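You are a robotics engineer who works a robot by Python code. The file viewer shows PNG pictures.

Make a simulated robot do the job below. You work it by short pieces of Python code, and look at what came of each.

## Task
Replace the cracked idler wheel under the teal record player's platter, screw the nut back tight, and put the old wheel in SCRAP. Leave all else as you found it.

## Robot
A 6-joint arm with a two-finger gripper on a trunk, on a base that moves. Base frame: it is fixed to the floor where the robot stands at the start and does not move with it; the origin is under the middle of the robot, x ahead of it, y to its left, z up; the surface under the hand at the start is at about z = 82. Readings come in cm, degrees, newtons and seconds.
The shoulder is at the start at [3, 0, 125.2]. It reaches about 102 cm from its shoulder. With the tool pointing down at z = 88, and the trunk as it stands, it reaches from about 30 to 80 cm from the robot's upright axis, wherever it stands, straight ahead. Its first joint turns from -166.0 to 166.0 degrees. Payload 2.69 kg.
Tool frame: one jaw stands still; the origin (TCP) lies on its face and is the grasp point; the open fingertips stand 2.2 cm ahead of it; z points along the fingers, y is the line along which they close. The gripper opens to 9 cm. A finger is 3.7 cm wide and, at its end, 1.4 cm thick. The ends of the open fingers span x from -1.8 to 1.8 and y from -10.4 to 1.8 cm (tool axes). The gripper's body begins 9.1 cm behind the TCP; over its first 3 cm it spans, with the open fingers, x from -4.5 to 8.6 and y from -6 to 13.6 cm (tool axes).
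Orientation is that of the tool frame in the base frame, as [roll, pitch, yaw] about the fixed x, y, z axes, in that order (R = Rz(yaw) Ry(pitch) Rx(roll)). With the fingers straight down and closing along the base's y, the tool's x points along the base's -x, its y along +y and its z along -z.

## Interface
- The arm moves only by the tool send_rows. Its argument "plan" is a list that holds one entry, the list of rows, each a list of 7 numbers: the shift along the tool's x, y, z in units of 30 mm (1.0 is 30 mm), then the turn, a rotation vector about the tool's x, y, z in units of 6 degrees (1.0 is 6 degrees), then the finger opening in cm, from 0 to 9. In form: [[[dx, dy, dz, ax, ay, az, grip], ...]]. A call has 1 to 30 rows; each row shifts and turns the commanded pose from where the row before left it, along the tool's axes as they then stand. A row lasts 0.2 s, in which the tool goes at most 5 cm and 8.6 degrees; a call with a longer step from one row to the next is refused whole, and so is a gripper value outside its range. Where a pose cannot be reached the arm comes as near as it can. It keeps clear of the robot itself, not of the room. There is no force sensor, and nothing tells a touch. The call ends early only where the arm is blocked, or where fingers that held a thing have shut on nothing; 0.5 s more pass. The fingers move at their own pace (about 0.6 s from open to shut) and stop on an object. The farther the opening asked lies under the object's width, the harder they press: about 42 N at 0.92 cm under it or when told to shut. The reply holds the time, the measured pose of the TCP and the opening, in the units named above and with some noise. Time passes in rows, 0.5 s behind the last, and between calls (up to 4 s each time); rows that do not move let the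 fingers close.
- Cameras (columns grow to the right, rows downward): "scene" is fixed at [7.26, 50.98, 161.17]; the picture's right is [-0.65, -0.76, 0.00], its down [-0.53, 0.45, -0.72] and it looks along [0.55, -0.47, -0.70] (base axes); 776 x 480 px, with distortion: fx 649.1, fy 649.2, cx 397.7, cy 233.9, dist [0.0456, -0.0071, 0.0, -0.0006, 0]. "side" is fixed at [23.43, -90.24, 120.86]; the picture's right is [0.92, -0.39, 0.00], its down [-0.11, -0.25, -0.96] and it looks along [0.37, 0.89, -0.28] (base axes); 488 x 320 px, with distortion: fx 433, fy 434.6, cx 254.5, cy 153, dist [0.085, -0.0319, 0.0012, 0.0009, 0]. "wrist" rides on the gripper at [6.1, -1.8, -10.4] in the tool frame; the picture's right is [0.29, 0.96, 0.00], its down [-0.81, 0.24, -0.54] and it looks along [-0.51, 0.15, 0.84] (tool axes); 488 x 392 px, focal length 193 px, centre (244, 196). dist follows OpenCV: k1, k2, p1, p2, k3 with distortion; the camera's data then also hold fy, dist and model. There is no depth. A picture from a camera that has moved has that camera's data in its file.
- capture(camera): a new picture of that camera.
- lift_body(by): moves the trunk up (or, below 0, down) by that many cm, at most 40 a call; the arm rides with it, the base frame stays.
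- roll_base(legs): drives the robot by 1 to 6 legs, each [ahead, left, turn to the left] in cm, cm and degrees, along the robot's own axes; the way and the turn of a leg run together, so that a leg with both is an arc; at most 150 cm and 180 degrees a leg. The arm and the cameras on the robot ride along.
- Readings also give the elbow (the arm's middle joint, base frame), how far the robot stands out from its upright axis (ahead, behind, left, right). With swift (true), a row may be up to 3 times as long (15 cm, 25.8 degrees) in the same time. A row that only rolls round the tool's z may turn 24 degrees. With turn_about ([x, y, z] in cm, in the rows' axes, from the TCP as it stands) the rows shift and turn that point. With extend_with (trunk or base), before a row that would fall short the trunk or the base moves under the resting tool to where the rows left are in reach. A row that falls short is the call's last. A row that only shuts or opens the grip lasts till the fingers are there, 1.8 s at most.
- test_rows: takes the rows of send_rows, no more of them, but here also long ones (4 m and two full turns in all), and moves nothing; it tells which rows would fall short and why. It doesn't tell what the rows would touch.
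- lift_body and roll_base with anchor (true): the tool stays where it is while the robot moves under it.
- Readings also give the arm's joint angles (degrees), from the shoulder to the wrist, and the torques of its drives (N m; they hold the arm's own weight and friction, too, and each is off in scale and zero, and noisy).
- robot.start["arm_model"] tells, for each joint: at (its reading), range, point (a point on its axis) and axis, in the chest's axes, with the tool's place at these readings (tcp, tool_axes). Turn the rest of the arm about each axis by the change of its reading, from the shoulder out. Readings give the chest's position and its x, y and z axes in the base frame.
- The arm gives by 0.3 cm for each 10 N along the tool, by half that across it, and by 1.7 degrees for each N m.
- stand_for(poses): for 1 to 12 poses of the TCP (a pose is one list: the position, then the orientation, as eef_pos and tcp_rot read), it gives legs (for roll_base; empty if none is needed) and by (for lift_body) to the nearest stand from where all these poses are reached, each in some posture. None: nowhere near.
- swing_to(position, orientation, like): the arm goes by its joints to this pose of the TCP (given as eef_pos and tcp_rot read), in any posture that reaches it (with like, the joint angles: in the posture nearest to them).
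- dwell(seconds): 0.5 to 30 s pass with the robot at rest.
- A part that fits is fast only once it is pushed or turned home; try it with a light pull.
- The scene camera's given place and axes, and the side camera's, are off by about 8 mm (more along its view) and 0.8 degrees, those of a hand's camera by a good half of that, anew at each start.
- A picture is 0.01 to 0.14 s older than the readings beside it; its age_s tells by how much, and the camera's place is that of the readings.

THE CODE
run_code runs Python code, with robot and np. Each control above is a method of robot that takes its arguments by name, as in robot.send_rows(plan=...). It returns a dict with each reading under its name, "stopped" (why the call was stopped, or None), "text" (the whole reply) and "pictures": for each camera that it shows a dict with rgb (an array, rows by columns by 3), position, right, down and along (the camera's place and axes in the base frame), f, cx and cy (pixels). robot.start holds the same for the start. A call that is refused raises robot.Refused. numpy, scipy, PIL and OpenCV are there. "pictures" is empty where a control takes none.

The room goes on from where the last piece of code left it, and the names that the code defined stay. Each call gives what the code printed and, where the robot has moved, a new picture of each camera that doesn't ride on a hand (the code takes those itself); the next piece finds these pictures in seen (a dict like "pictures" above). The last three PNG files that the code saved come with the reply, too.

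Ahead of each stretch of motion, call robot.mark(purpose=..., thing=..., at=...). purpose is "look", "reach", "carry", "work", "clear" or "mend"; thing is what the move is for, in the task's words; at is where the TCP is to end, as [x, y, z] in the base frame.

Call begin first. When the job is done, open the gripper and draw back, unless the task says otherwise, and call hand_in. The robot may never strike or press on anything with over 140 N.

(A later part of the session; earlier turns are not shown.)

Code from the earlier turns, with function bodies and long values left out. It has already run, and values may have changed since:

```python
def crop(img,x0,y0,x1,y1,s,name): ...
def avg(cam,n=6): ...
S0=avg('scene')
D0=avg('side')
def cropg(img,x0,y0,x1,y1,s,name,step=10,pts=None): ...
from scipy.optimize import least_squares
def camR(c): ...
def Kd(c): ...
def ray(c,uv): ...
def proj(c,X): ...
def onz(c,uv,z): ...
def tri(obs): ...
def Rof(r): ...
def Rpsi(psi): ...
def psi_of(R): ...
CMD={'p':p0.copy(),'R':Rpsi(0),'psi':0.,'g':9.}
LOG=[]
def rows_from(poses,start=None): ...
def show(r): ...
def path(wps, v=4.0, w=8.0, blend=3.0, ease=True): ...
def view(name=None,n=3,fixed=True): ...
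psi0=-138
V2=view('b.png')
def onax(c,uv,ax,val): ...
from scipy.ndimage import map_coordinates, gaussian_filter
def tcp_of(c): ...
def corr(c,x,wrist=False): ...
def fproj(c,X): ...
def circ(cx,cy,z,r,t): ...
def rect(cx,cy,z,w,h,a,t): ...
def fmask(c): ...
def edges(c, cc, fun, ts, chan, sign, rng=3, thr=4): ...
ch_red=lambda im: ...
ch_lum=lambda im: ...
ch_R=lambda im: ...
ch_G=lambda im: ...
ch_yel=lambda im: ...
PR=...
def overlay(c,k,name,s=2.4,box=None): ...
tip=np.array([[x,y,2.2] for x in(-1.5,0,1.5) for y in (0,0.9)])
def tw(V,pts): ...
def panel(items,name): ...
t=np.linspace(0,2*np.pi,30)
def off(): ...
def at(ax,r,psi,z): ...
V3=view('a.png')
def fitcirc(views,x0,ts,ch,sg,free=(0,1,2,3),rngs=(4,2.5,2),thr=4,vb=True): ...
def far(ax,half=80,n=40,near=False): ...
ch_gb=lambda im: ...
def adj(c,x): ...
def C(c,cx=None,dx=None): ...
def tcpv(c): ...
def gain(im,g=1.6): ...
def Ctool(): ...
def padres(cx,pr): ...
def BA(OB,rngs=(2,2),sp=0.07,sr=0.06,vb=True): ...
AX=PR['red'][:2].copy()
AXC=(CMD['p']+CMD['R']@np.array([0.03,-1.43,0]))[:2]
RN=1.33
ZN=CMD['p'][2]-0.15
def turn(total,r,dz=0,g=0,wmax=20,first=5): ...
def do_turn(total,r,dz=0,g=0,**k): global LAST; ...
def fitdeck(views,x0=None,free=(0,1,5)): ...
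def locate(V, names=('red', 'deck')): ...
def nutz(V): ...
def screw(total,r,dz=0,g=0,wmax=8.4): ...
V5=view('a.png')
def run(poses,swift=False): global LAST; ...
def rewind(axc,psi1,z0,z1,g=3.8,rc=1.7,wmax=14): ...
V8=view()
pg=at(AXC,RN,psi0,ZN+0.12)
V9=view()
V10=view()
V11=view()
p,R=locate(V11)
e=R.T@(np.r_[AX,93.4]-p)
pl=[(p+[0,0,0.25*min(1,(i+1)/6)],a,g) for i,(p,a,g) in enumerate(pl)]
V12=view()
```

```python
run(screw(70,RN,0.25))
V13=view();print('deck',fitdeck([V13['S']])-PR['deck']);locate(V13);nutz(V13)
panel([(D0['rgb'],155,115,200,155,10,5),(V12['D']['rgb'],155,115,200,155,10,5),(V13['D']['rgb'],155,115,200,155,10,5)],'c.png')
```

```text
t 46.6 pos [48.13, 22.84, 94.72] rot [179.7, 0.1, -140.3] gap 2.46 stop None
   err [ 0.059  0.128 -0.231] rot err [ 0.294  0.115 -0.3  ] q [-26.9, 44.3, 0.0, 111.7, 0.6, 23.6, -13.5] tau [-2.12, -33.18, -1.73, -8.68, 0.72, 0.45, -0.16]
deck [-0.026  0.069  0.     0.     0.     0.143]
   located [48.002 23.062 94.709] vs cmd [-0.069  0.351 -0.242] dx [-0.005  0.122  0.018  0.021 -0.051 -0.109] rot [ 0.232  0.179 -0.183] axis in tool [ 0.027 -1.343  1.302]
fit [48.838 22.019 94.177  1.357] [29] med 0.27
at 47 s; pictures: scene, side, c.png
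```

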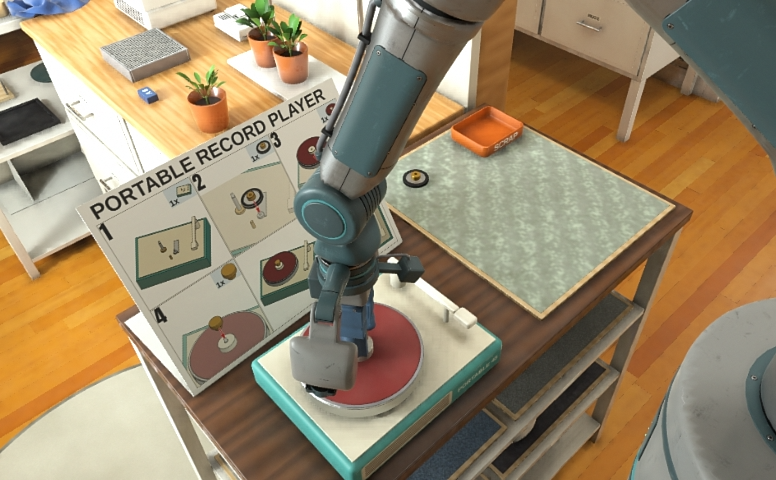

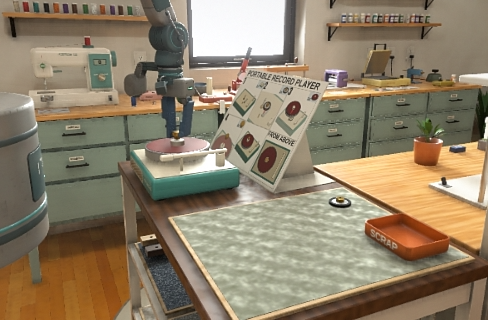

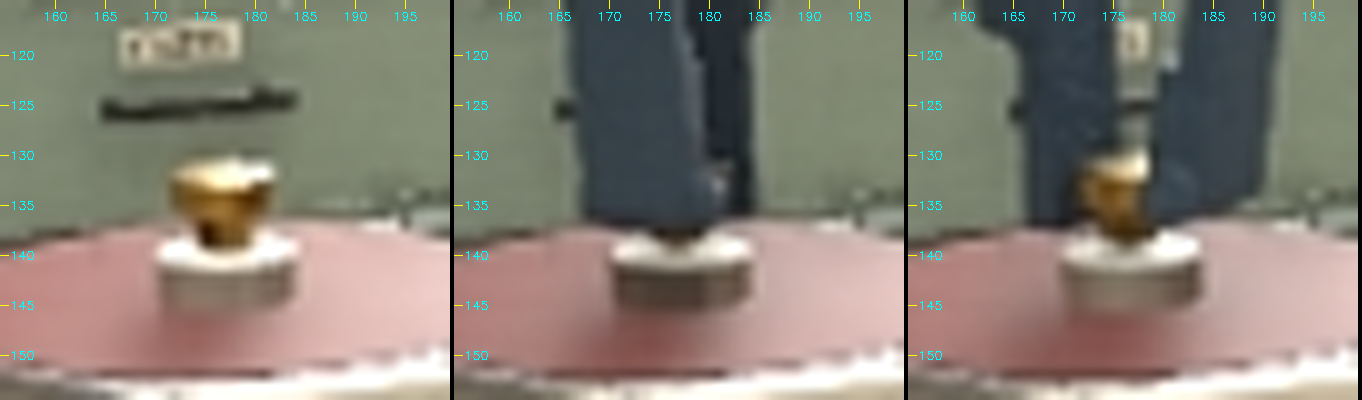

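```python
pl=screw(152,RN,0.05)
pl=[(p-[0,0,0.17*min(1,(i+1)/2)],a,g) for i,(p,a,g) in enumerate(pl)]
run(pl)
V14=view();print('deck',fitdeck([V14['S']])-PR['deck']);locate(V14);nutz(V14)
```

```text
t 51.2 pos [49.18, 20.75, 94.76] rot [179.7, 0.1, 12.3] gap 2.46 stop None
   err [-0.022  0.358 -0.071] rot err [-0.314  0.035  0.3  ] q [-24.3, 44.4, 0.0, 111.5, -0.9, 23.9, -167.0] tau [0.47, -31.12, -1.93, -7.62, 0.23, 0.11, -0.29]
deck [-0.029  0.074  0.     0.     0.     0.145]
   located [49.099 20.698 94.781] vs cmd [-0.104  0.306 -0.05 ] dx [-0.052 -0.007 -0.081  0.08  -0.02  -0.161] rot [-0.218 -0.096  0.119] axis in tool [ 0.021 -1.352  1.376]
fit [48.838 22.019 94.197  1.357] [32] med 0.16
at 51 s; pictures: scene, side
```

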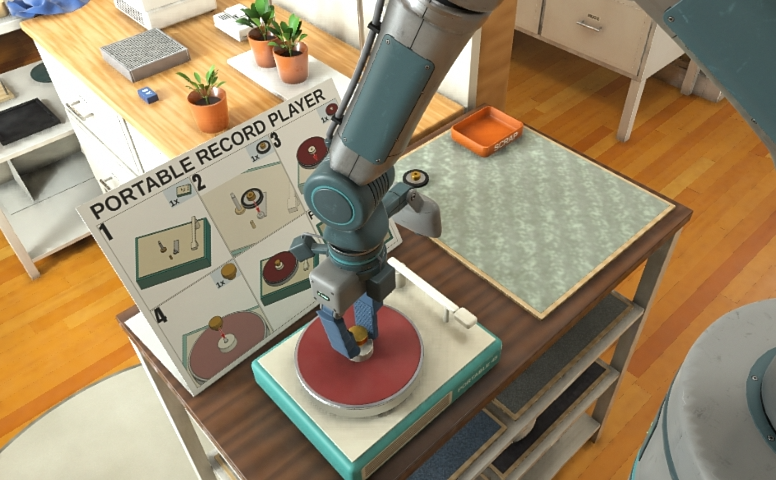

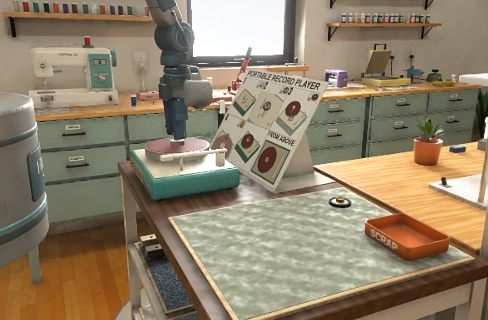

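```python
DREF=fitdeck([V12['S']])
def move_player(S):
    global DREF,AX,AXC
    d=fitdeck([S]);dd=d-DREF;a=np.radians(dd[5]);c=PR['deck'][:2].copy()
    Rz=np.array([[np.cos(a),-np.sin(a)],[np.sin(a),np.cos(a)]])
    f=lambda q:c+dd[:2]+Rz@(np.array(q[:2])-c)
    new=f(AX);AXC=AXC+new-AX;AX=new;PR['red'][:2]=new;PR['deck']=PR['deck']+dd;DREF=d
    print('player moved',dd[[0,1,5]],'AX',AX,'AXC',AXC);return f
move_player(V14['S'])
AXC=AXC+[0.03,0]
pl=rewind(AXC,psi0,ZN+0.42,ZN+0.28)
run(pl,swift=True)
V15=view();print('deck',fitdeck([V15['S']])-DREF);p,R=locate(V15);nutz(V15)
e=R.T@(np.r_[AX,93.4]-p)
assert abs(e[0])<0.15 and abs(e[1]+1.38)<0.15
run([(at(AXC,RN,psi0,ZN+0.28),psi0,0.0)])
pl=screw(138,RN,0.04)
pl=[(p+[0,0,0.27*min(1,(i+1)/6)],a,g) for i,(p,a,g) in enumerate(pl)];print(len(pl))
run(pl)
V16=view();print('deck',fitdeck([V16['S']])-DREF);locate(V16);nutz(V16)
panel([(D0['rgb'],155,115,200,155,10,5),(V15['D']['rgb'],155,115,200,155,10,5),(V16['D']['rgb'],155,115,200,155,10,5)],'c.png')
```

```text
player moved [-0.038  0.047  0.119] AX [48.793 22.065] AXC [48.881 21.739]
t 57.1 pos [49.76, 20.88, 94.59] rot [-179.8, -0.1, 41.7] gap 3.79 stop None
   err [-0.061  0.151  0.119] rot err [ 0.216  0.059 -0.3  ] q [-24.1, 45.3, 0.0, 110.0, 0.4, 24.5, 162.0] tau [-0.4, -25.62, -1.86, -6.62, 0.22, 0.18, -0.26]
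deck [-0.     0.     0.     0.     0.     0.001]
   located [49.726 21.007 94.541] vs cmd [-0.096  0.278  0.069] dx [-0.136  0.004 -0.113  0.101 -0.061 -0.005] rot [ 0.218  0.072 -0.221] axis in tool [ 0.008 -1.406  1.146]
fit [48.793 22.065 94.178  1.357] [33] med 0.12
t 57.6 pos [49.79, 20.98, 94.51] rot [179.9, 0.0, 41.6] gap 2.53 stop None
   err [-0.011  0.229  0.039] rot err [-0.075 -0.067 -0.4  ] q [-24.3, 45.3, 0.0, 110.0, -0.4, 24.5, 163.0] tau [-0.06, -26.67, -1.84, -6.92, 0.3, -0.29, -0.22]
18
t 61.6 pos [48.84, 23.17, 94.63] rot [180.0, 0.2, -179.9] gap 2.53 stop None
   err [-0.071  0.101 -0.151] rot err [ 0.  -0.2  0.1] q [-27.0, 45.2, 0.0, 110.1, -0.3, 24.3, 27.1] tau [-3.19, -31.95, -1.76, -8.0, 1.0, 0.29, -0.21]
deck [0.    0.001 0.    0.    0.    0.001]
   located [48.804 23.42  94.598] vs cmd [-0.107  0.35  -0.183] dx [-0.024  0.28   0.008 -0.003 -0.098 -0.159] rot [ 0.046 -0.267  0.007] axis in tool [ 0.017 -1.355  1.197]
fit [48.793 22.065 94.301  1.357] [28] med 0.16
at 62 s; pictures: scene, side, c.png
```

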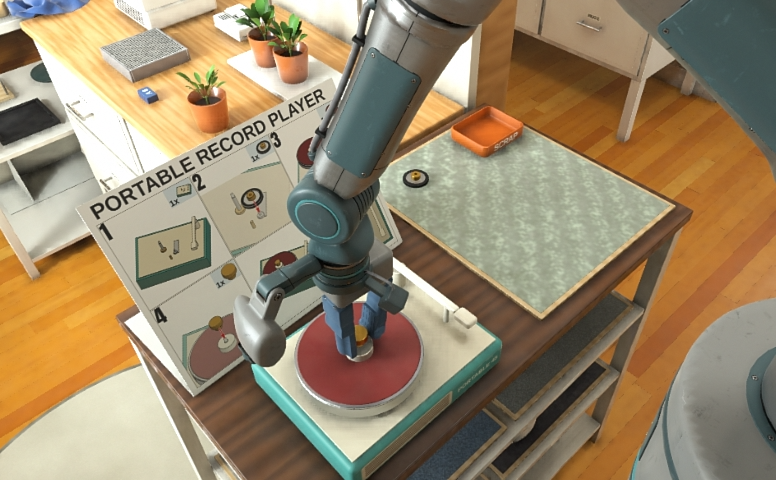

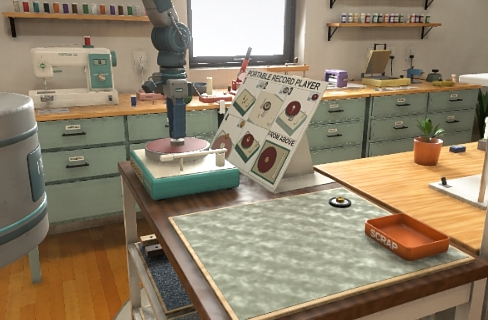

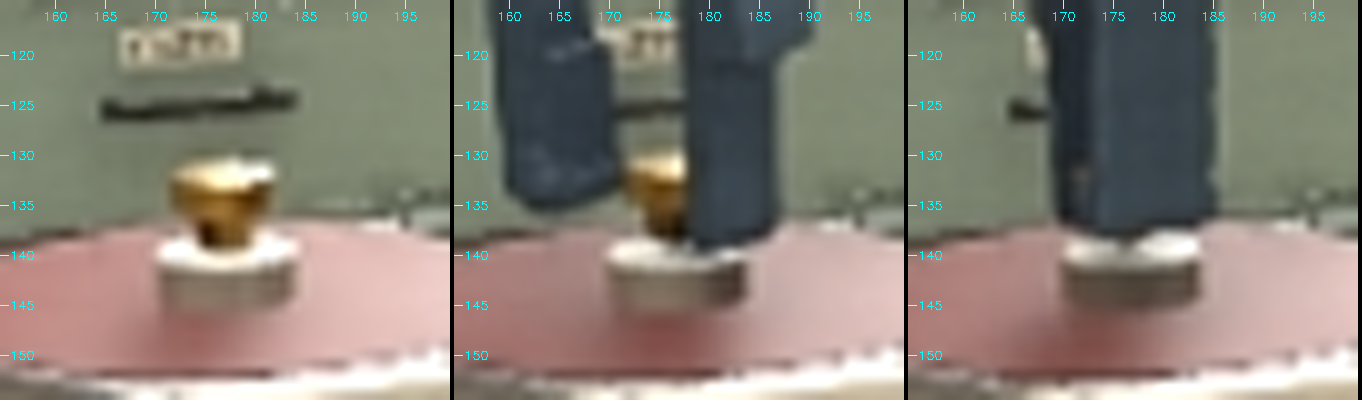

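```python
def shift(a,b,box):
    x0,y0,x1,y1=box;Y,X=np.mgrid[y0:y1,x0:x1].astype(float)
    A=a.astype(float)[y0:y1,x0:x1]
    def res(s): return (np.stack([map_coordinates(b[...,k].astype(float),[Y+s[1],X+s[0]],order=3) for k in range(3)],-1)*s[2]-A).ravel()
    return least_squares(res,[0,-.3,1]).x
for V in (V3,V8,V11,V15):
    s=shift(V3['D']['rgb'],V['D']['rgb'],(172,127,177,133));print(s,-s[1]/3.65)
panel([(V['D']['rgb'],168,124,184,146,20,5) for V in (V3,V8,V11,V15)],'a.png')
panel([(V['rgb'],195,130,255,205,5,10) for V in (V3,V8,V11,V15)],'b.png')
for cm,r in LOG: print(round(cm['psi']),cm['p'][2].round(2),r['eef_pos'][2],r['joint torques'],r['chest position'],r['trunk travel left (down, up)'])
```

```text
[ 0. -0.  1.] 8.593320832082652e-16
[-0.387 -0.179  1.008] 0.04891950920419253
[-0.539 -0.446  0.887] 0.12216066489908435
[-0.575 -0.626  0.997] 0.17149335026131482
-100 106.8 106.94 [1.5, -23.43, -1.71, -8.81, 0.11, -0.2, -0.26] [0.36, 0.03, 125.21] [-32.1, 21.9]
-138 101.0 101.07 [1.77, -26.0, -1.91, -7.94, 0.14, -0.18, -0.27] [0.39, 0.2, 125.14] [-32.1, 21.9]
-138 94.34 94.66 [0.84, -26.68, -1.87, -6.95, 0.05, -0.06, -0.21] [0.42, 0.19, 125.14] [-32.1, 21.9]
-138 94.19 94.45 [0.68, -25.07, -1.85, -7.07, 0.21, -0.28, -0.21] [0.38, 0.18, 125.15] [-32.1, 21.9]
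-48 94.22 94.49 [-1.07, -25.62, -1.72, -8.45, 0.56, -0.8, -0.18] [0.32, 0.16, 125.15] [-32.1, 21.9]
190 94.42 94.51 [0.43, -27.23, -1.83, -5.83, 0.13, 0.27, -0.2] [0.46, 0.06, 125.15] [-32.1, 21.9]
190 94.62 94.52 [2.23, -29.11, -1.94, -6.1, 0.04, 0.51, -0.25] [0.47, 0.07, 125.15] [-32.1, 21.9]
-138 94.31 94.69 [1.71, -27.88, -1.66, -7.02, -0.01, -0.08, -0.23] [0.43, 0.05, 125.15] [-32.1, 21.9]
-138 94.31 94.59 [0.88, -27.17, -1.87, -7.08, 0.21, -0.29, -0.26] [0.35, 0.1, 125.12] [-32.1, 21.9]
90 94.66 94.59 [-0.49, -31.32, -1.87, -7.99, 0.35, 0.05, -0.3] [0.53, 0.18, 125.2] [-32.1, 21.9]
192 94.7 94.69 [-1.22, -31.35, -1.8, -7.75, 0.71, -0.01, -0.27] [0.54, 0.17, 125.2] [-32.1, 21.9]
-138 94.41 94.73 [0.67, -27.49, -1.92, -6.23, 0.28, 0.3, -0.26] [0.48, 0.17, 125.2] [-32.1, 21.9]
-138 94.41 94.69 [0.6, -26.15, -1.67, -5.36, 0.14, 0.43, -0.25] [0.44, 0.14, 125.14] [-32.1, 21.9]
-30 94.7 94.64 [-1.37, -30.45, -1.76, -8.18, 0.68, -0.07, -0.14] [0.48, 0.09, 125.14] [-32.1, 21.9]
40 94.95 94.72 [-2.12, -33.18, -1.73, -8.68, 0.72, 0.45, -0.16] [0.56, 0.05, 125.19] [-32.1, 21.9]
192 94.83 94.76 [0.47, -31.12, -1.93, -7.62, 0.23, 0.11, -0.29] [0.45, 0.18, 125.13] [-32.1, 21.9]
-138 94.47 94.59 [-0.4, -25.62, -1.86, -6.62, 0.22, 0.18, -0.26] [0.42, 0.06, 125.15] [-32.1, 21.9]
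-138 94.47 94.51 [-0.06, -26.67, -1.84, -6.92, 0.3, -0.29, -0.22] [0.39, 0.08, 125.14] [-32.1, 21.9]
0 94.78 94.63 [-3.19, -31.95, -1.76, -8.0, 1.0, 0.29, -0.21] [0.55, 0.02, 125.13] [-32.1, 21.9]
at 62 s; pictures: a.png, b.png
```

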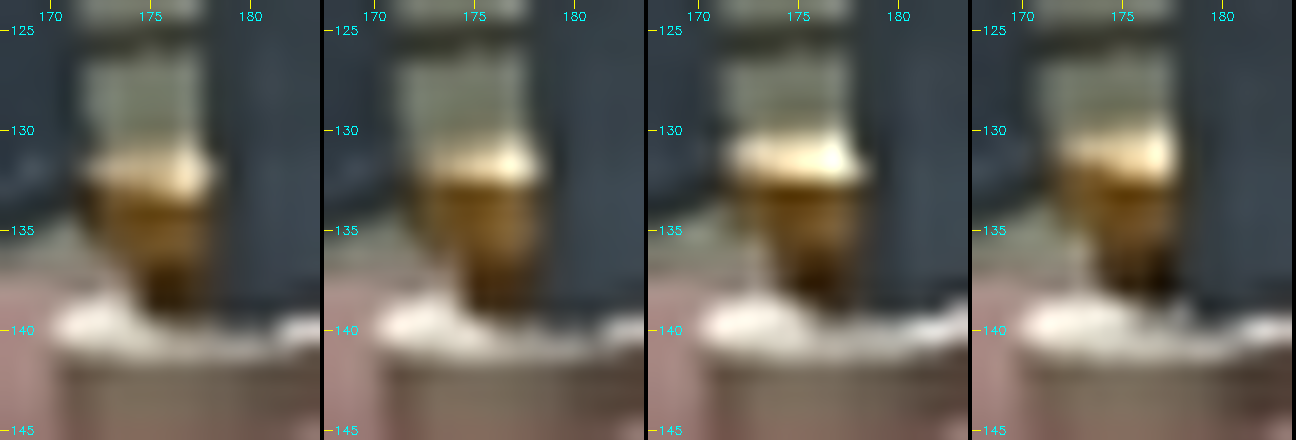

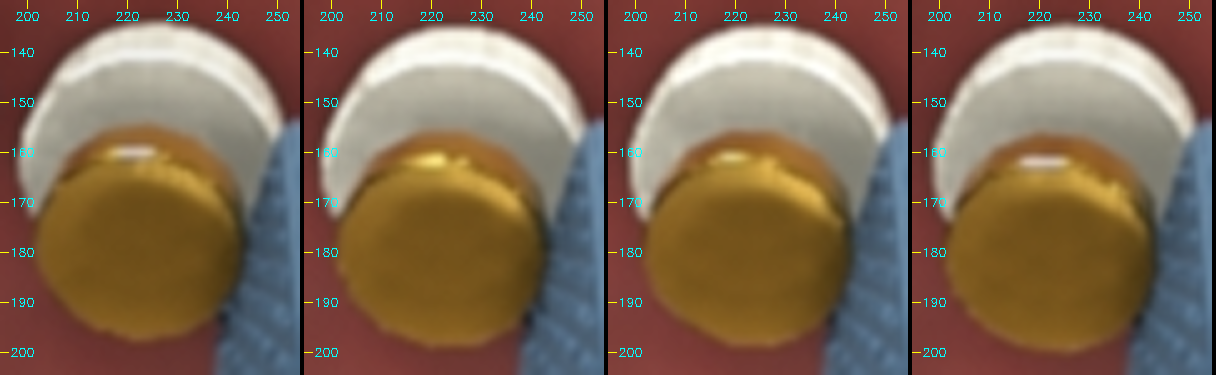

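```python
run(screw(192,RN,0.03))
V17=view();print('deck',fitdeck([V17['S']])-DREF);locate(V17);nutz(V17)
```

```text
t 66.9 pos [49.12, 20.65, 94.57] rot [179.7, -0.1, 12.1] gap 2.49 stop None
   err [-0.068  0.212 -0.241] rot err [-0.273 -0.16   0.1  ] q [-24.4, 44.6, 0.0, 111.4, -0.8, 23.8, -166.9] tau [-2.62, -29.84, -1.75, -6.67, 0.98, 0.7, -0.27]
deck [-0.003  0.003  0.     0.     0.     0.003]
   located [49.054 20.748 94.636] vs cmd [-0.134  0.309 -0.175] dx [-0.18   0.079  0.059  0.06  -0.    -0.081] rot [-0.158 -0.125  0.08 ] axis in tool [ 0.018 -1.347  1.231]
fit [48.793 22.065 94.291  1.357] [32] med 0.12
at 67 s; pictures: scene, side
```

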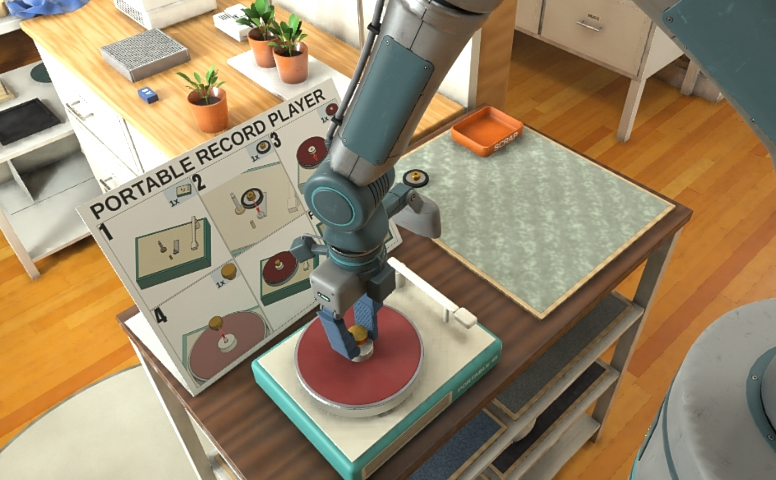

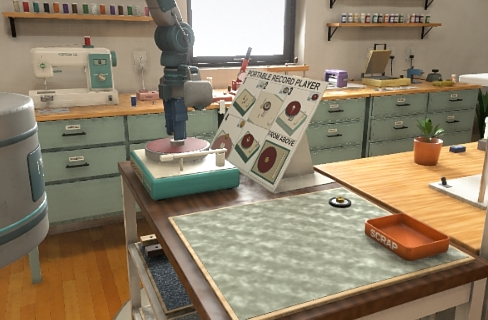

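```python
AXC=AXC+[0.02,-0.03]
pl=rewind(AXC,psi0,ZN+0.45,ZN+0.40)
run(pl,swift=True)
V18=view();print('deck',fitdeck([V18['S']])-DREF);p,R=locate(V18);nutz(V18)
e=R.T@(np.r_[AX,93.4]-p)
assert abs(e[0])<0.15 and abs(e[1]+1.38)<0.15
run([(at(AXC,RN,psi0,ZN+0.40),psi0,0.0)])
pl=screw(158,RN,0.045)
pl=[(p+[0,0,0.3*min(1,(i+1)/6)],a,g) for i,(p,a,g) in enumerate(pl)];print(len(pl))
run(pl)
V19=view();print('deck',fitdeck([V19['S']])-DREF);locate(V19);nutz(V19)
panel([(D0['rgb'],155,115,200,155,10,5),(V18['D']['rgb'],155,115,200,155,10,5),(V19['D']['rgb'],155,115,200,155,10,5)],'c.png')
```

```text
t 72.8 pos [49.85, 21.02, 94.81] rot [-179.8, -0.2, 41.7] gap 3.81 stop None
   err [0.009 0.321 0.219] rot err [ 0.282 -0.016 -0.3  ] q [-24.1, 45.1, 0.0, 109.9, 0.4, 24.8, 162.0] tau [-0.23, -27.16, -1.93, -6.37, 0.24, 0.19, -0.24]
deck [-0.003  0.003  0.     0.     0.     0.008]
   located [49.805 21.064 94.778] vs cmd [-0.037  0.365  0.187] dx [ 0.03   0.156 -0.107  0.009 -0.043  0.024] rot [ 0.284  0.032 -0.269] axis in tool [-0.093 -1.415  1.384]
fit [48.793 22.065 94.29   1.357] [34] med 0.12
t 73.3 pos [49.65, 21.06, 94.83] rot [179.9, -0.2, 41.8] gap 2.46 stop None
   err [-0.171  0.339  0.239] rot err [ 0.059 -0.216 -0.2  ] q [-24.3, 45.0, 0.0, 110.1, -0.5, 24.6, 162.9] tau [0.4, -27.73, -1.74, -5.8, 0.21, 0.45, -0.31]
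20
t 77.8 pos [48.38, 23.09, 95.07] rot [-179.9, -0.2, -159.8] gap 2.46 stop None
   err [-0.096  0.131  0.134] rot err [-0.163  0.153  0.2  ] q [-27.1, 44.6, 0.0, 110.4, -0.3, 25.0, 7.2] tau [-0.94, -28.85, -1.66, -10.9, 0.67, -1.49, -0.24]
deck [-0.004  0.002  0.     0.     0.    -0.002]
   located [48.279 23.336 94.987] vs cmd [-0.198  0.377  0.051] dx [-0.027  0.158 -0.033  0.123 -0.009 -0.207] rot [-0.085  0.159  0.091] axis in tool [-0.052 -1.369  1.587]
fit [48.793 22.065 94.56   1.357] [29] med 0.15
at 78 s; pictures: scene, side, c.png
```

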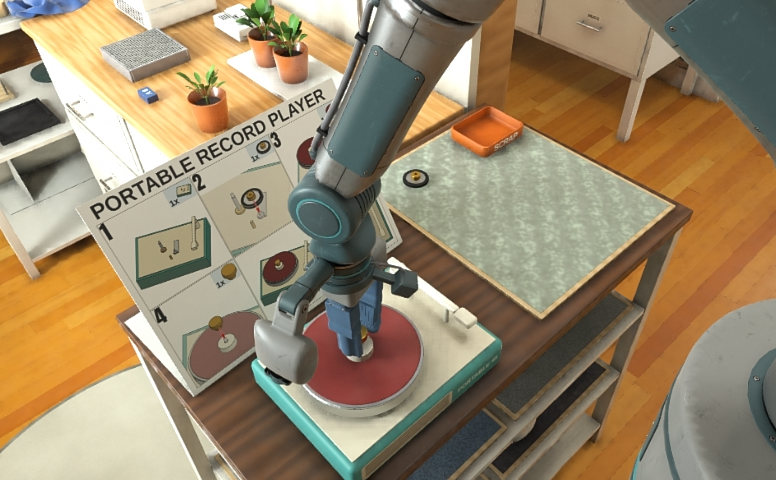

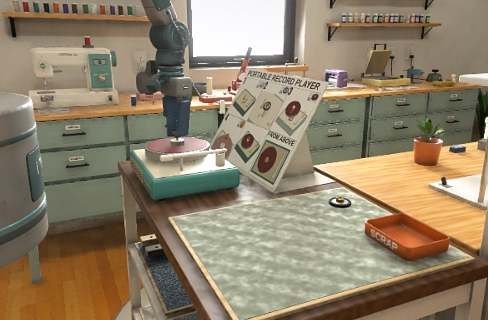

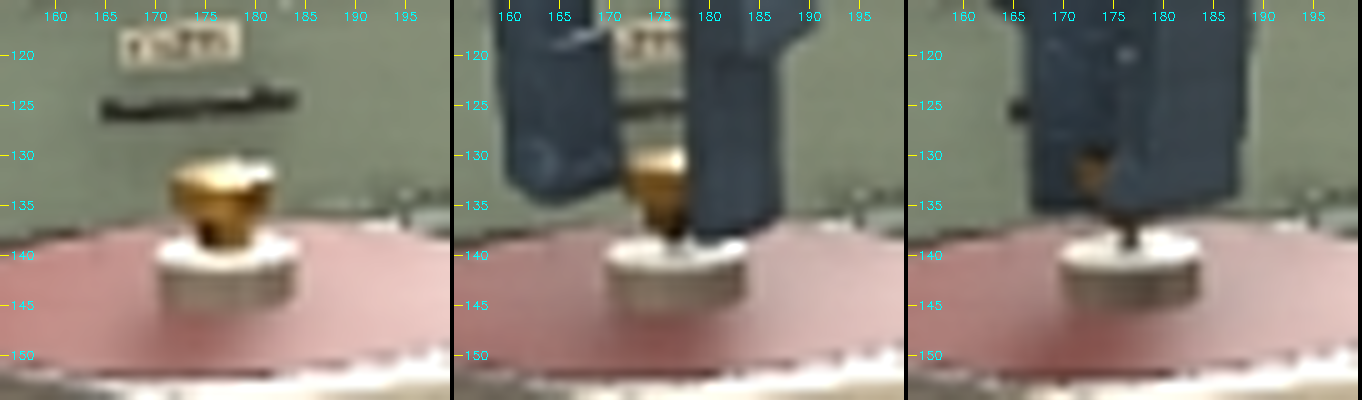

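```python
NP=np.array([45.5,-11.0])
robot.mark(purpose='carry',thing='the nut',at=[45.0,-9.7,85.1])
p=CMD['p']+[-0.09,-0.05,0];ps=CMD['psi']
run([(p+[0,0,0.15],ps,0),(p+[0,0,0.5],ps,0),(p+[0,0,1.0],ps,0)])
V20=view('a.png');print('deck',fitdeck([V20['S']])-DREF);locate(V20)
panel([(D0['rgb'],155,115,200,155,10,5),(V20['D']['rgb'],155,115,200,155,10,5),(V20['S']['rgb'],330,310,390,370,7,10)],'c.png')
```

```text
t 78.8 pos [48.25, 23.2, 95.86] rot [179.9, 0.0, -159.9] gap 2.46 stop None
   err [-0.136  0.291 -0.076] rot err [0.094 0.034 0.1  ] q [-27.1, 43.4, 0.0, 111.0, 0.1, 25.4, 6.9] tau [1.61, -26.25, -1.88, -7.62, 0.17, -0.06, -0.18]
deck [-0.001  0.005  0.     0.     0.     0.015]
   located [48.209 23.447 95.901] vs cmd [-0.178  0.538 -0.035] dx [-0.235  0.257  0.013  0.127  0.018 -0.167] rot [ 0.23  -0.026  0.03 ] axis in tool [-0.071 -1.507  2.495]
at 79 s; pictures: scene, side, a.png, c.png
```

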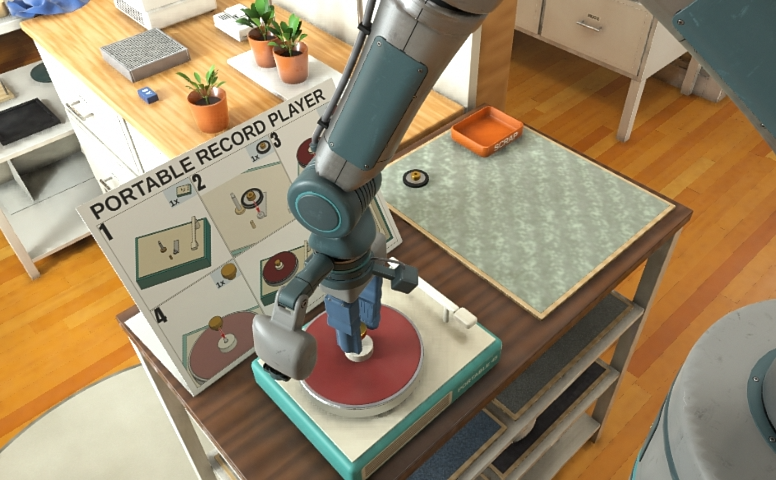

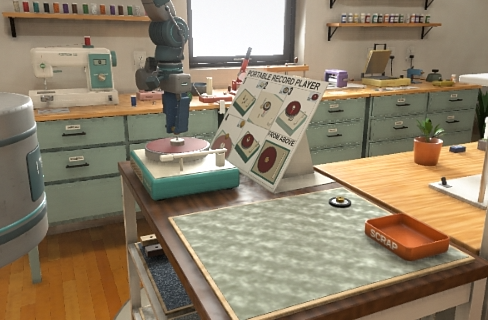

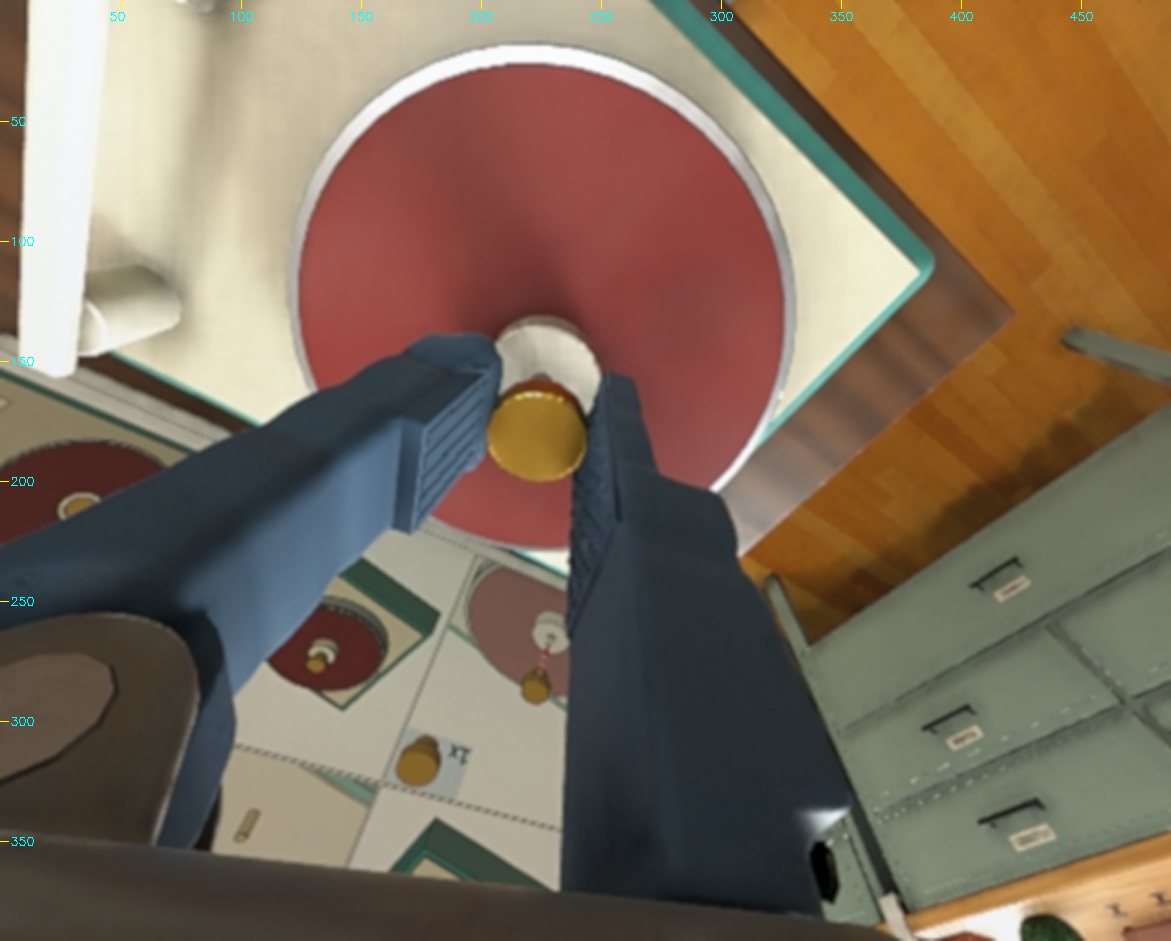

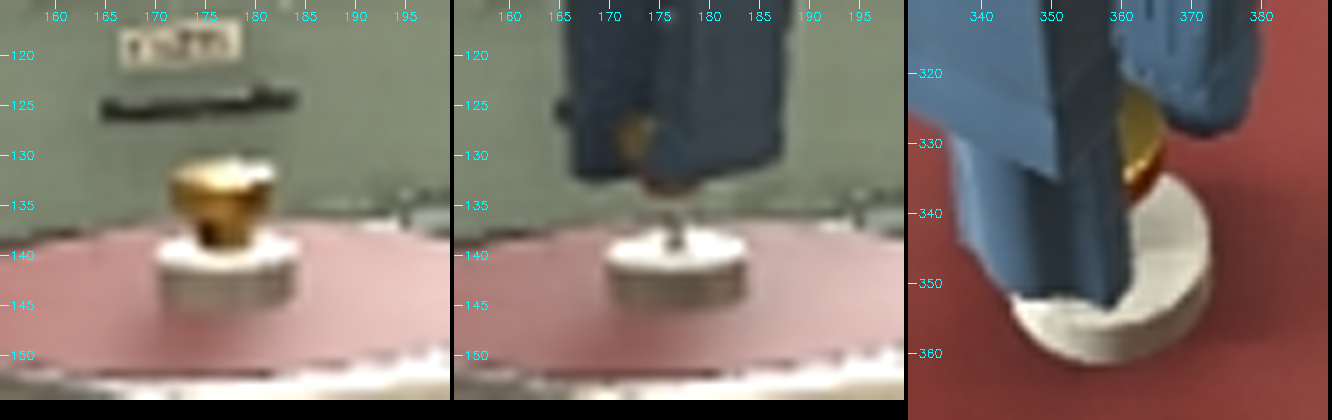

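```python
print('tonearm',tri([(C(S0),(466,316)),(C(D0),(166,155.5))]),tri([(C(S0),(392,260)),(C(D0),(225,148))]))
NP=np.array([45.5,-11.5])
q=at(NP,RN,ps,85.9)
run(path([(np.r_[CMD['p'][:2],98.5],ps,0),(np.r_[q[:2]+[0.5,6],98.],ps,0),(q+[0,0,5],ps,0),(q,ps,0)],v=3.5,blend=4))
V21=view('a.png');locate(V21,('mat','deck','wh'))
panel([(V['rgb'],190,135,260,210,6,10) for V in (V19,V20,V21)],'b.png')
u,v=fproj(C(D0),np.r_[NP,84])[0].astype(int)
p,R=tcpv(V21)
panel([(V21['D']['rgb'],u-30,v-30,u+30,v+20,14,5,np.r_[fproj(C(D0),p+tip@R.T),fproj(C(D0),circ(*(p+R@[0,-1.35,0])[:2],82.49,0.72,t))])],'c.png')
```

```text
tonearm (array([42.776,  8.055, 91.817]), [0.06, 0.06]) (array([57.722,  8.751, 91.853]), [0.2, 0.2])
t 82.8 pos [44.97, -9.94, 85.95] rot [179.9, 0.2, -159.9] gap 2.46 stop None
   err [-0.075  0.31   0.05 ] rot err [ 0.163 -0.154  0.1  ] q [13.3, 52.5, 0.0, 120.9, 1.3, 6.4, -34.6] tau [1.32, -25.51, -1.72, -3.6, 0.19, -0.17, -0.31]
   located [44.906 -9.725 85.901] vs cmd [-0.139  0.525  0.001] dx [-0.069  0.116 -0.172 -0.065 -0.11  -0.044] rot [ 0.031 -0.01  -0.031] axis in tool [-14.513  28.555  -7.481]
at 83 s; pictures: scene, side, a.png, b.png, c.png
```

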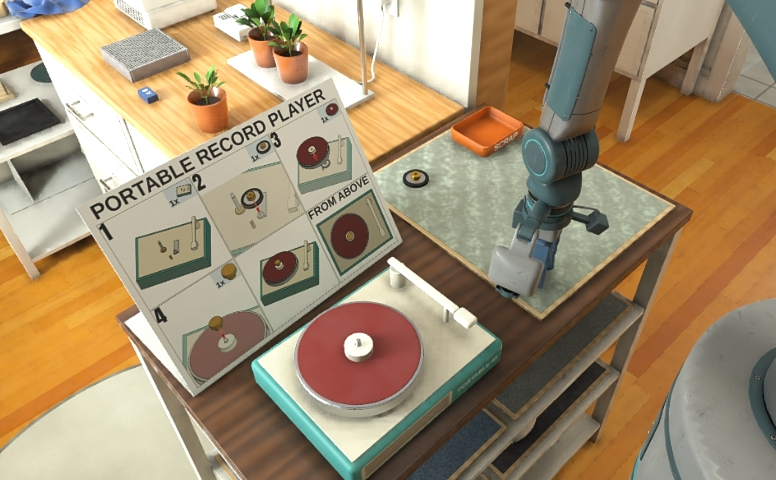

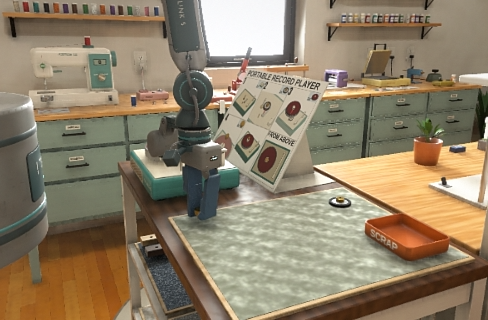

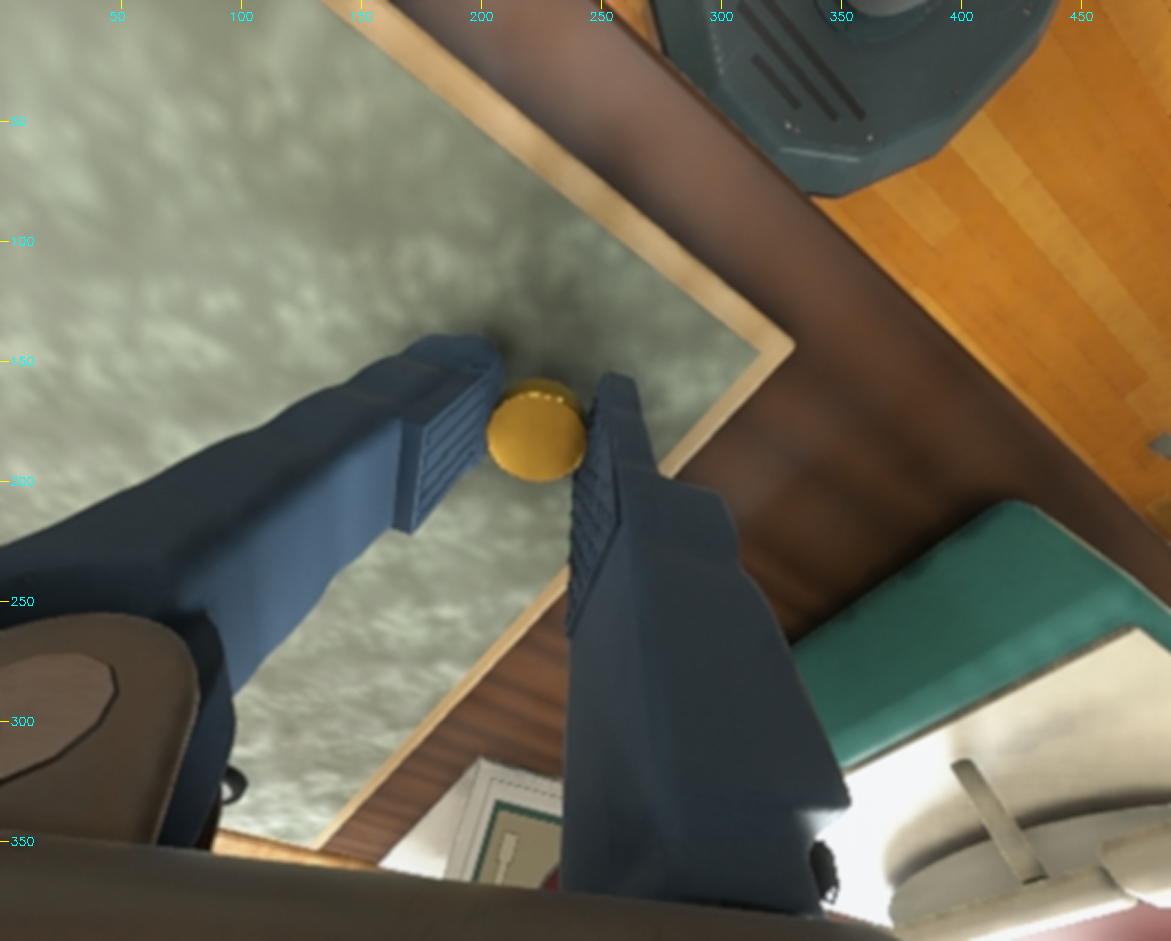

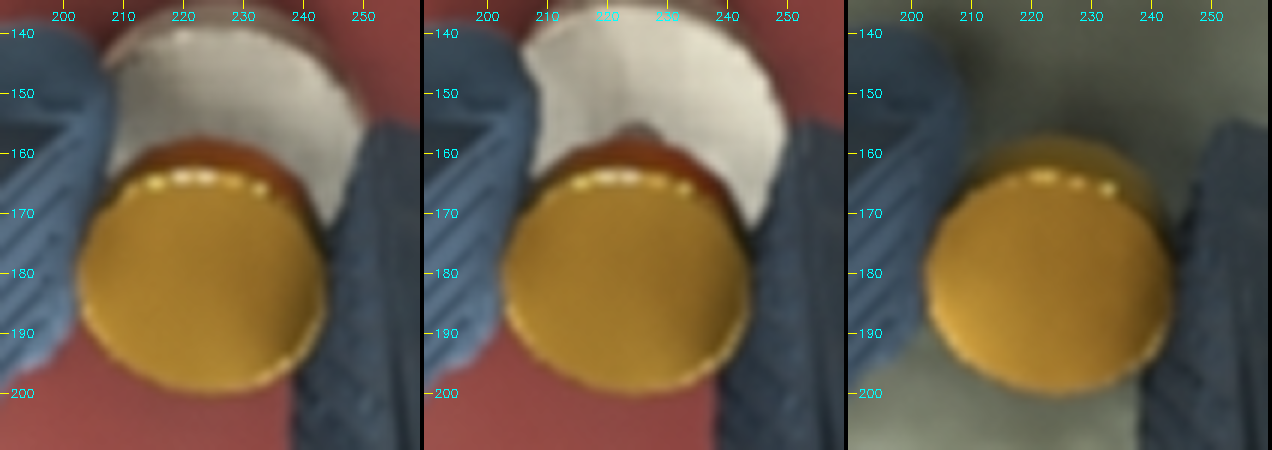

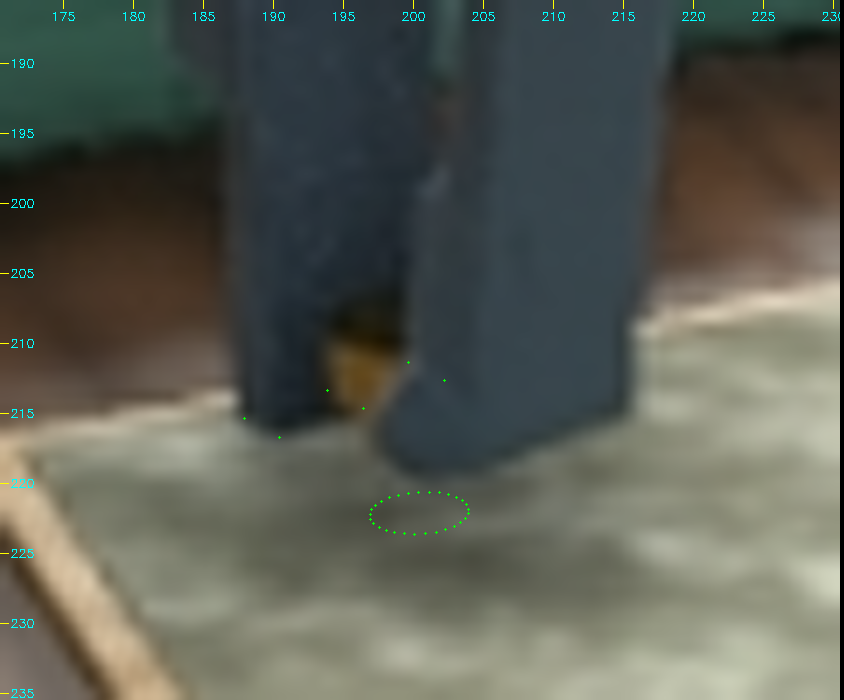

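```python
p=CMD['p'].copy()
run([(p-[0,0,0.4],ps,0),(p-[0,0,0.7],ps,0),(p-[0,0,0.9],ps,0)])
V22=view('a.png');locate(V22,('mat','deck'))
p,R=tcpv(V22)
panel([(V22['D']['rgb'],u-30,v-30,u+30,v+20,10,5,np.r_[fproj(C(D0),p+tip@R.T),fproj(C(D0),circ(*(p+R@[0,-1.35,0])[:2],82.49,0.72,t))]),(V22['rgb'],190,135,260,210,6,10)],'c.png')
```

```text
t 83.7 pos [45.02, -9.98, 85.22] rot [179.9, 0.2, -159.9] gap 2.46 stop None
   err [-0.025  0.27   0.22 ] rot err [ 0.163 -0.154  0.1  ] q [13.4, 53.7, 0.0, 120.4, 1.6, 5.7, -35.0] tau [1.72, -25.29, -1.84, -4.03, 0.19, -0.02, -0.26]
   located [44.869 -9.726 85.048] vs cmd [-0.176  0.524  0.048] dx [-0.085  0.208 -0.175 -0.014  0.021 -0.07 ] rot [0.145 0.078 0.036] axis in tool [-14.575  28.547  -8.277]
at 84 s; pictures: scene, side, a.png, c.png
```

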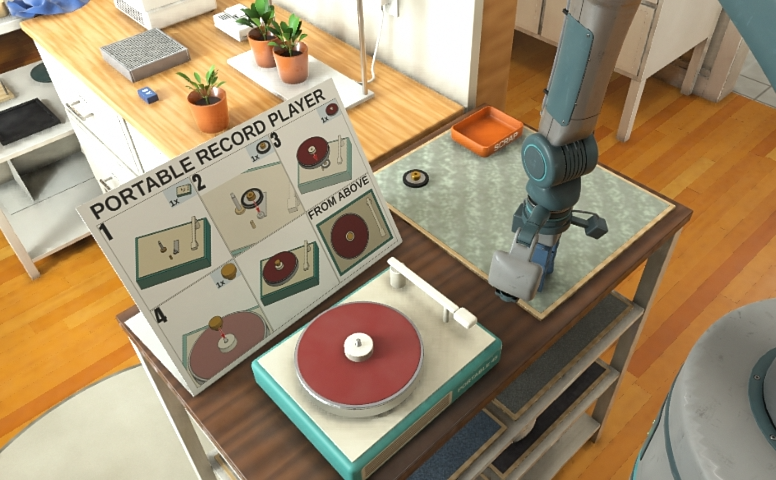

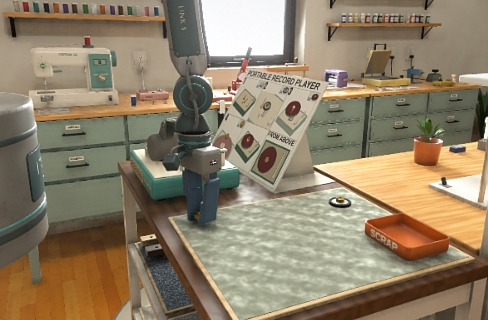

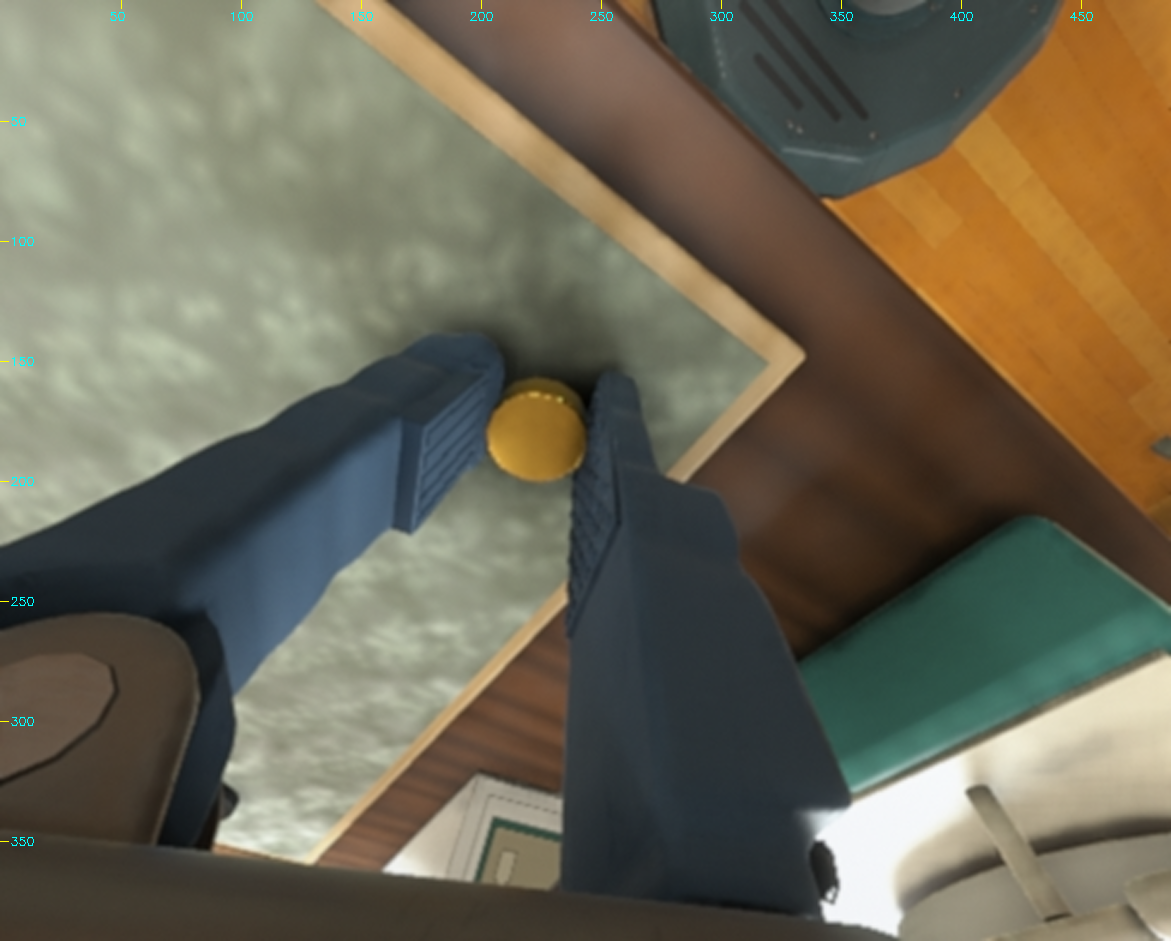

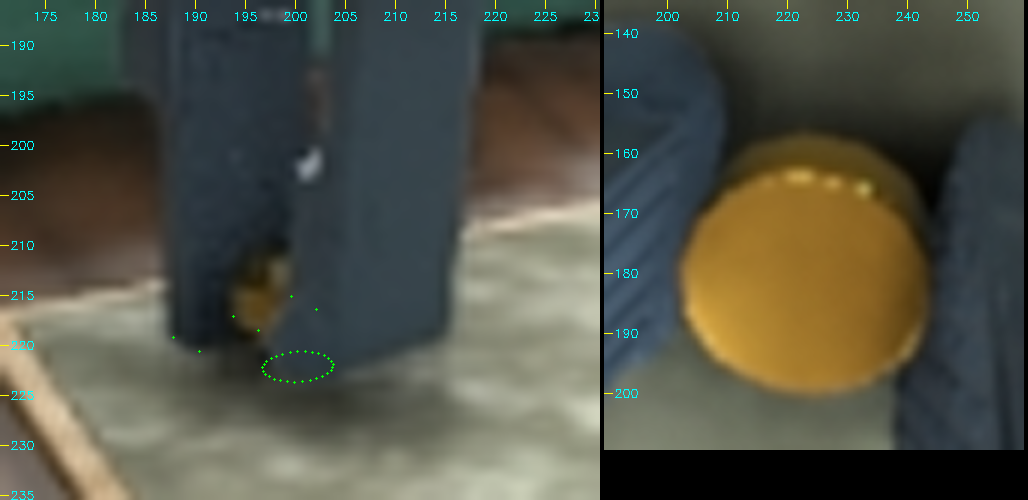

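```python
run([(CMD['p']-[0,0,0.18],ps,0)])
V23=view();locate(V23,('mat','deck'))
```

```text
t 84.1 pos [44.84, -9.96, 85.17] rot [179.9, 0.2, -159.9] gap 2.46 stop None
   err [-0.205  0.29   0.35 ] rot err [ 0.163 -0.154  0.1  ] q [13.5, 53.8, 0.0, 120.4, 1.6, 5.6, -35.1] tau [1.67, -23.61, -1.81, -3.94, 0.01, -0.34, -0.19]
   located [44.838 -9.77  84.933] vs cmd [-0.207  0.48   0.113] dx [-0.088  0.155 -0.14  -0.013  0.051 -0.051] rot [ 0.165 -0.025 -0.014] axis in tool [-14.61   28.588  -8.373]
at 84 s; pictures: scene, side
```

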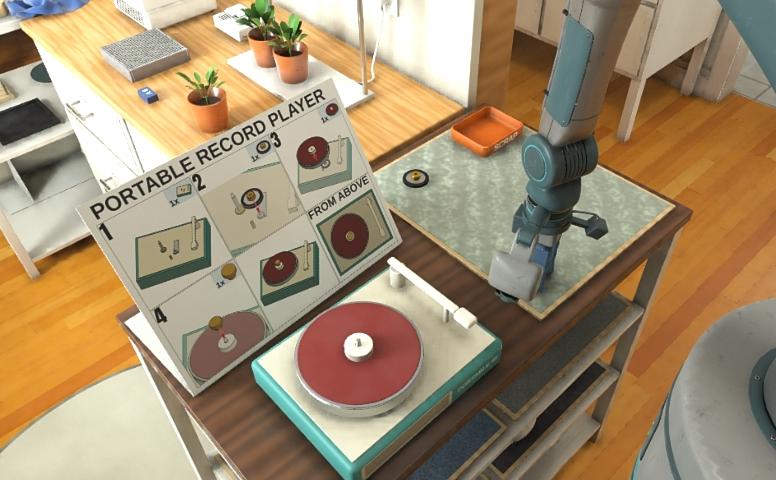

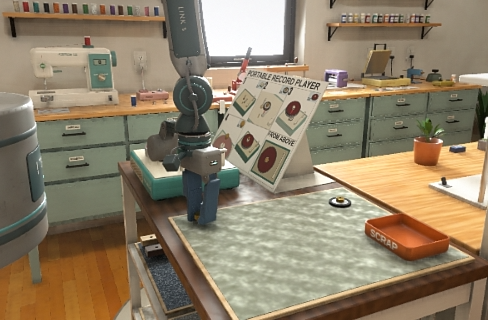

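```python
robot.mark(purpose='clear',thing='the nut',at=[44.8,-9.5,92.0])
p=CMD['p'].copy();y=CMD['R'][:,1]
NUTCMD=dict(CMD)
run([(p+[0,0,0.04],ps,2.9),(p+[0,0,0.04],ps,3.6),(p+y*0.35+[0,0,0.1],ps,4.0)])
V24=view();locate(V24,('mat','deck'))
ch_rb=lambda im:im[...,0]-im[...,2]
p,R=tcpv(V23);n0=(p+R@[-0.05,-1.36,0.43])
NUTP=fitcirc([V24],[*n0,1.357],far(n0,half=70),ch_rb,1,free=(0,1))
fitcirc([V23],[*n0,1.357],far(n0,half=70),ch_rb,1,free=(0,1))
panel([(V24['D']['rgb'],u-30,v-30,u+30,v+20,10,5),(V24['rgb'],170,125,270,215,6,10)],'c.png')
g=np.array([[1.8,y,z] for y in np.arange(-5,0.1,1) for z in (0,1,2.2)])
its=[]
for V in (V5,V12):
    p,R=tcpv(V);its.append((gain(V['S']['rgb'],1.3),335,305,400,365,10,10,fproj(C(S0),p+g@R.T)))
panel(its,'a.png')
its=[]
g=np.array([[-1.8,y,z] for y in np.arange(-6,0.1,1) for z in (0,1,2.2)])
for V in (V2,V8):
    p,R=tcpv(V);uv=fproj(C(D0),p+g@R.T);a,b=uv.mean(0).astype(int);its.append((gain(V['D']['rgb'],1.3),a-22,b-15,a+22,b+15,15,5,uv))
panel(its,'b.png')
```

```text
t 86.0 pos [44.81, -9.65, 85.06] rot [179.8, 0.0, -160.0] gap 3.96 stop None
   err [-0.115  0.271  0.14 ] rot err [ 0.188  0.068 -0.   ] q [13.1, 53.8, 0.0, 120.6, 1.5, 5.5, -34.6] tau [1.62, -25.65, -1.66, -3.66, 0.17, -0.01, -0.28]
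   located [44.714 -9.442 84.906] vs cmd [-0.211  0.479 -0.014] dx [-0.06   0.133 -0.113 -0.009  0.019 -0.046] rot [ 0.125  0.107 -0.048] axis in tool [-14.577  28.248  -8.432]
fit [ 45.391 -11.082  84.5     1.357] [37] med 0.11
fit [ 45.355 -11.014  84.5     1.357] [25] med 0.07
at 86 s; pictures: scene, side, c.png, a.png, b.png
```

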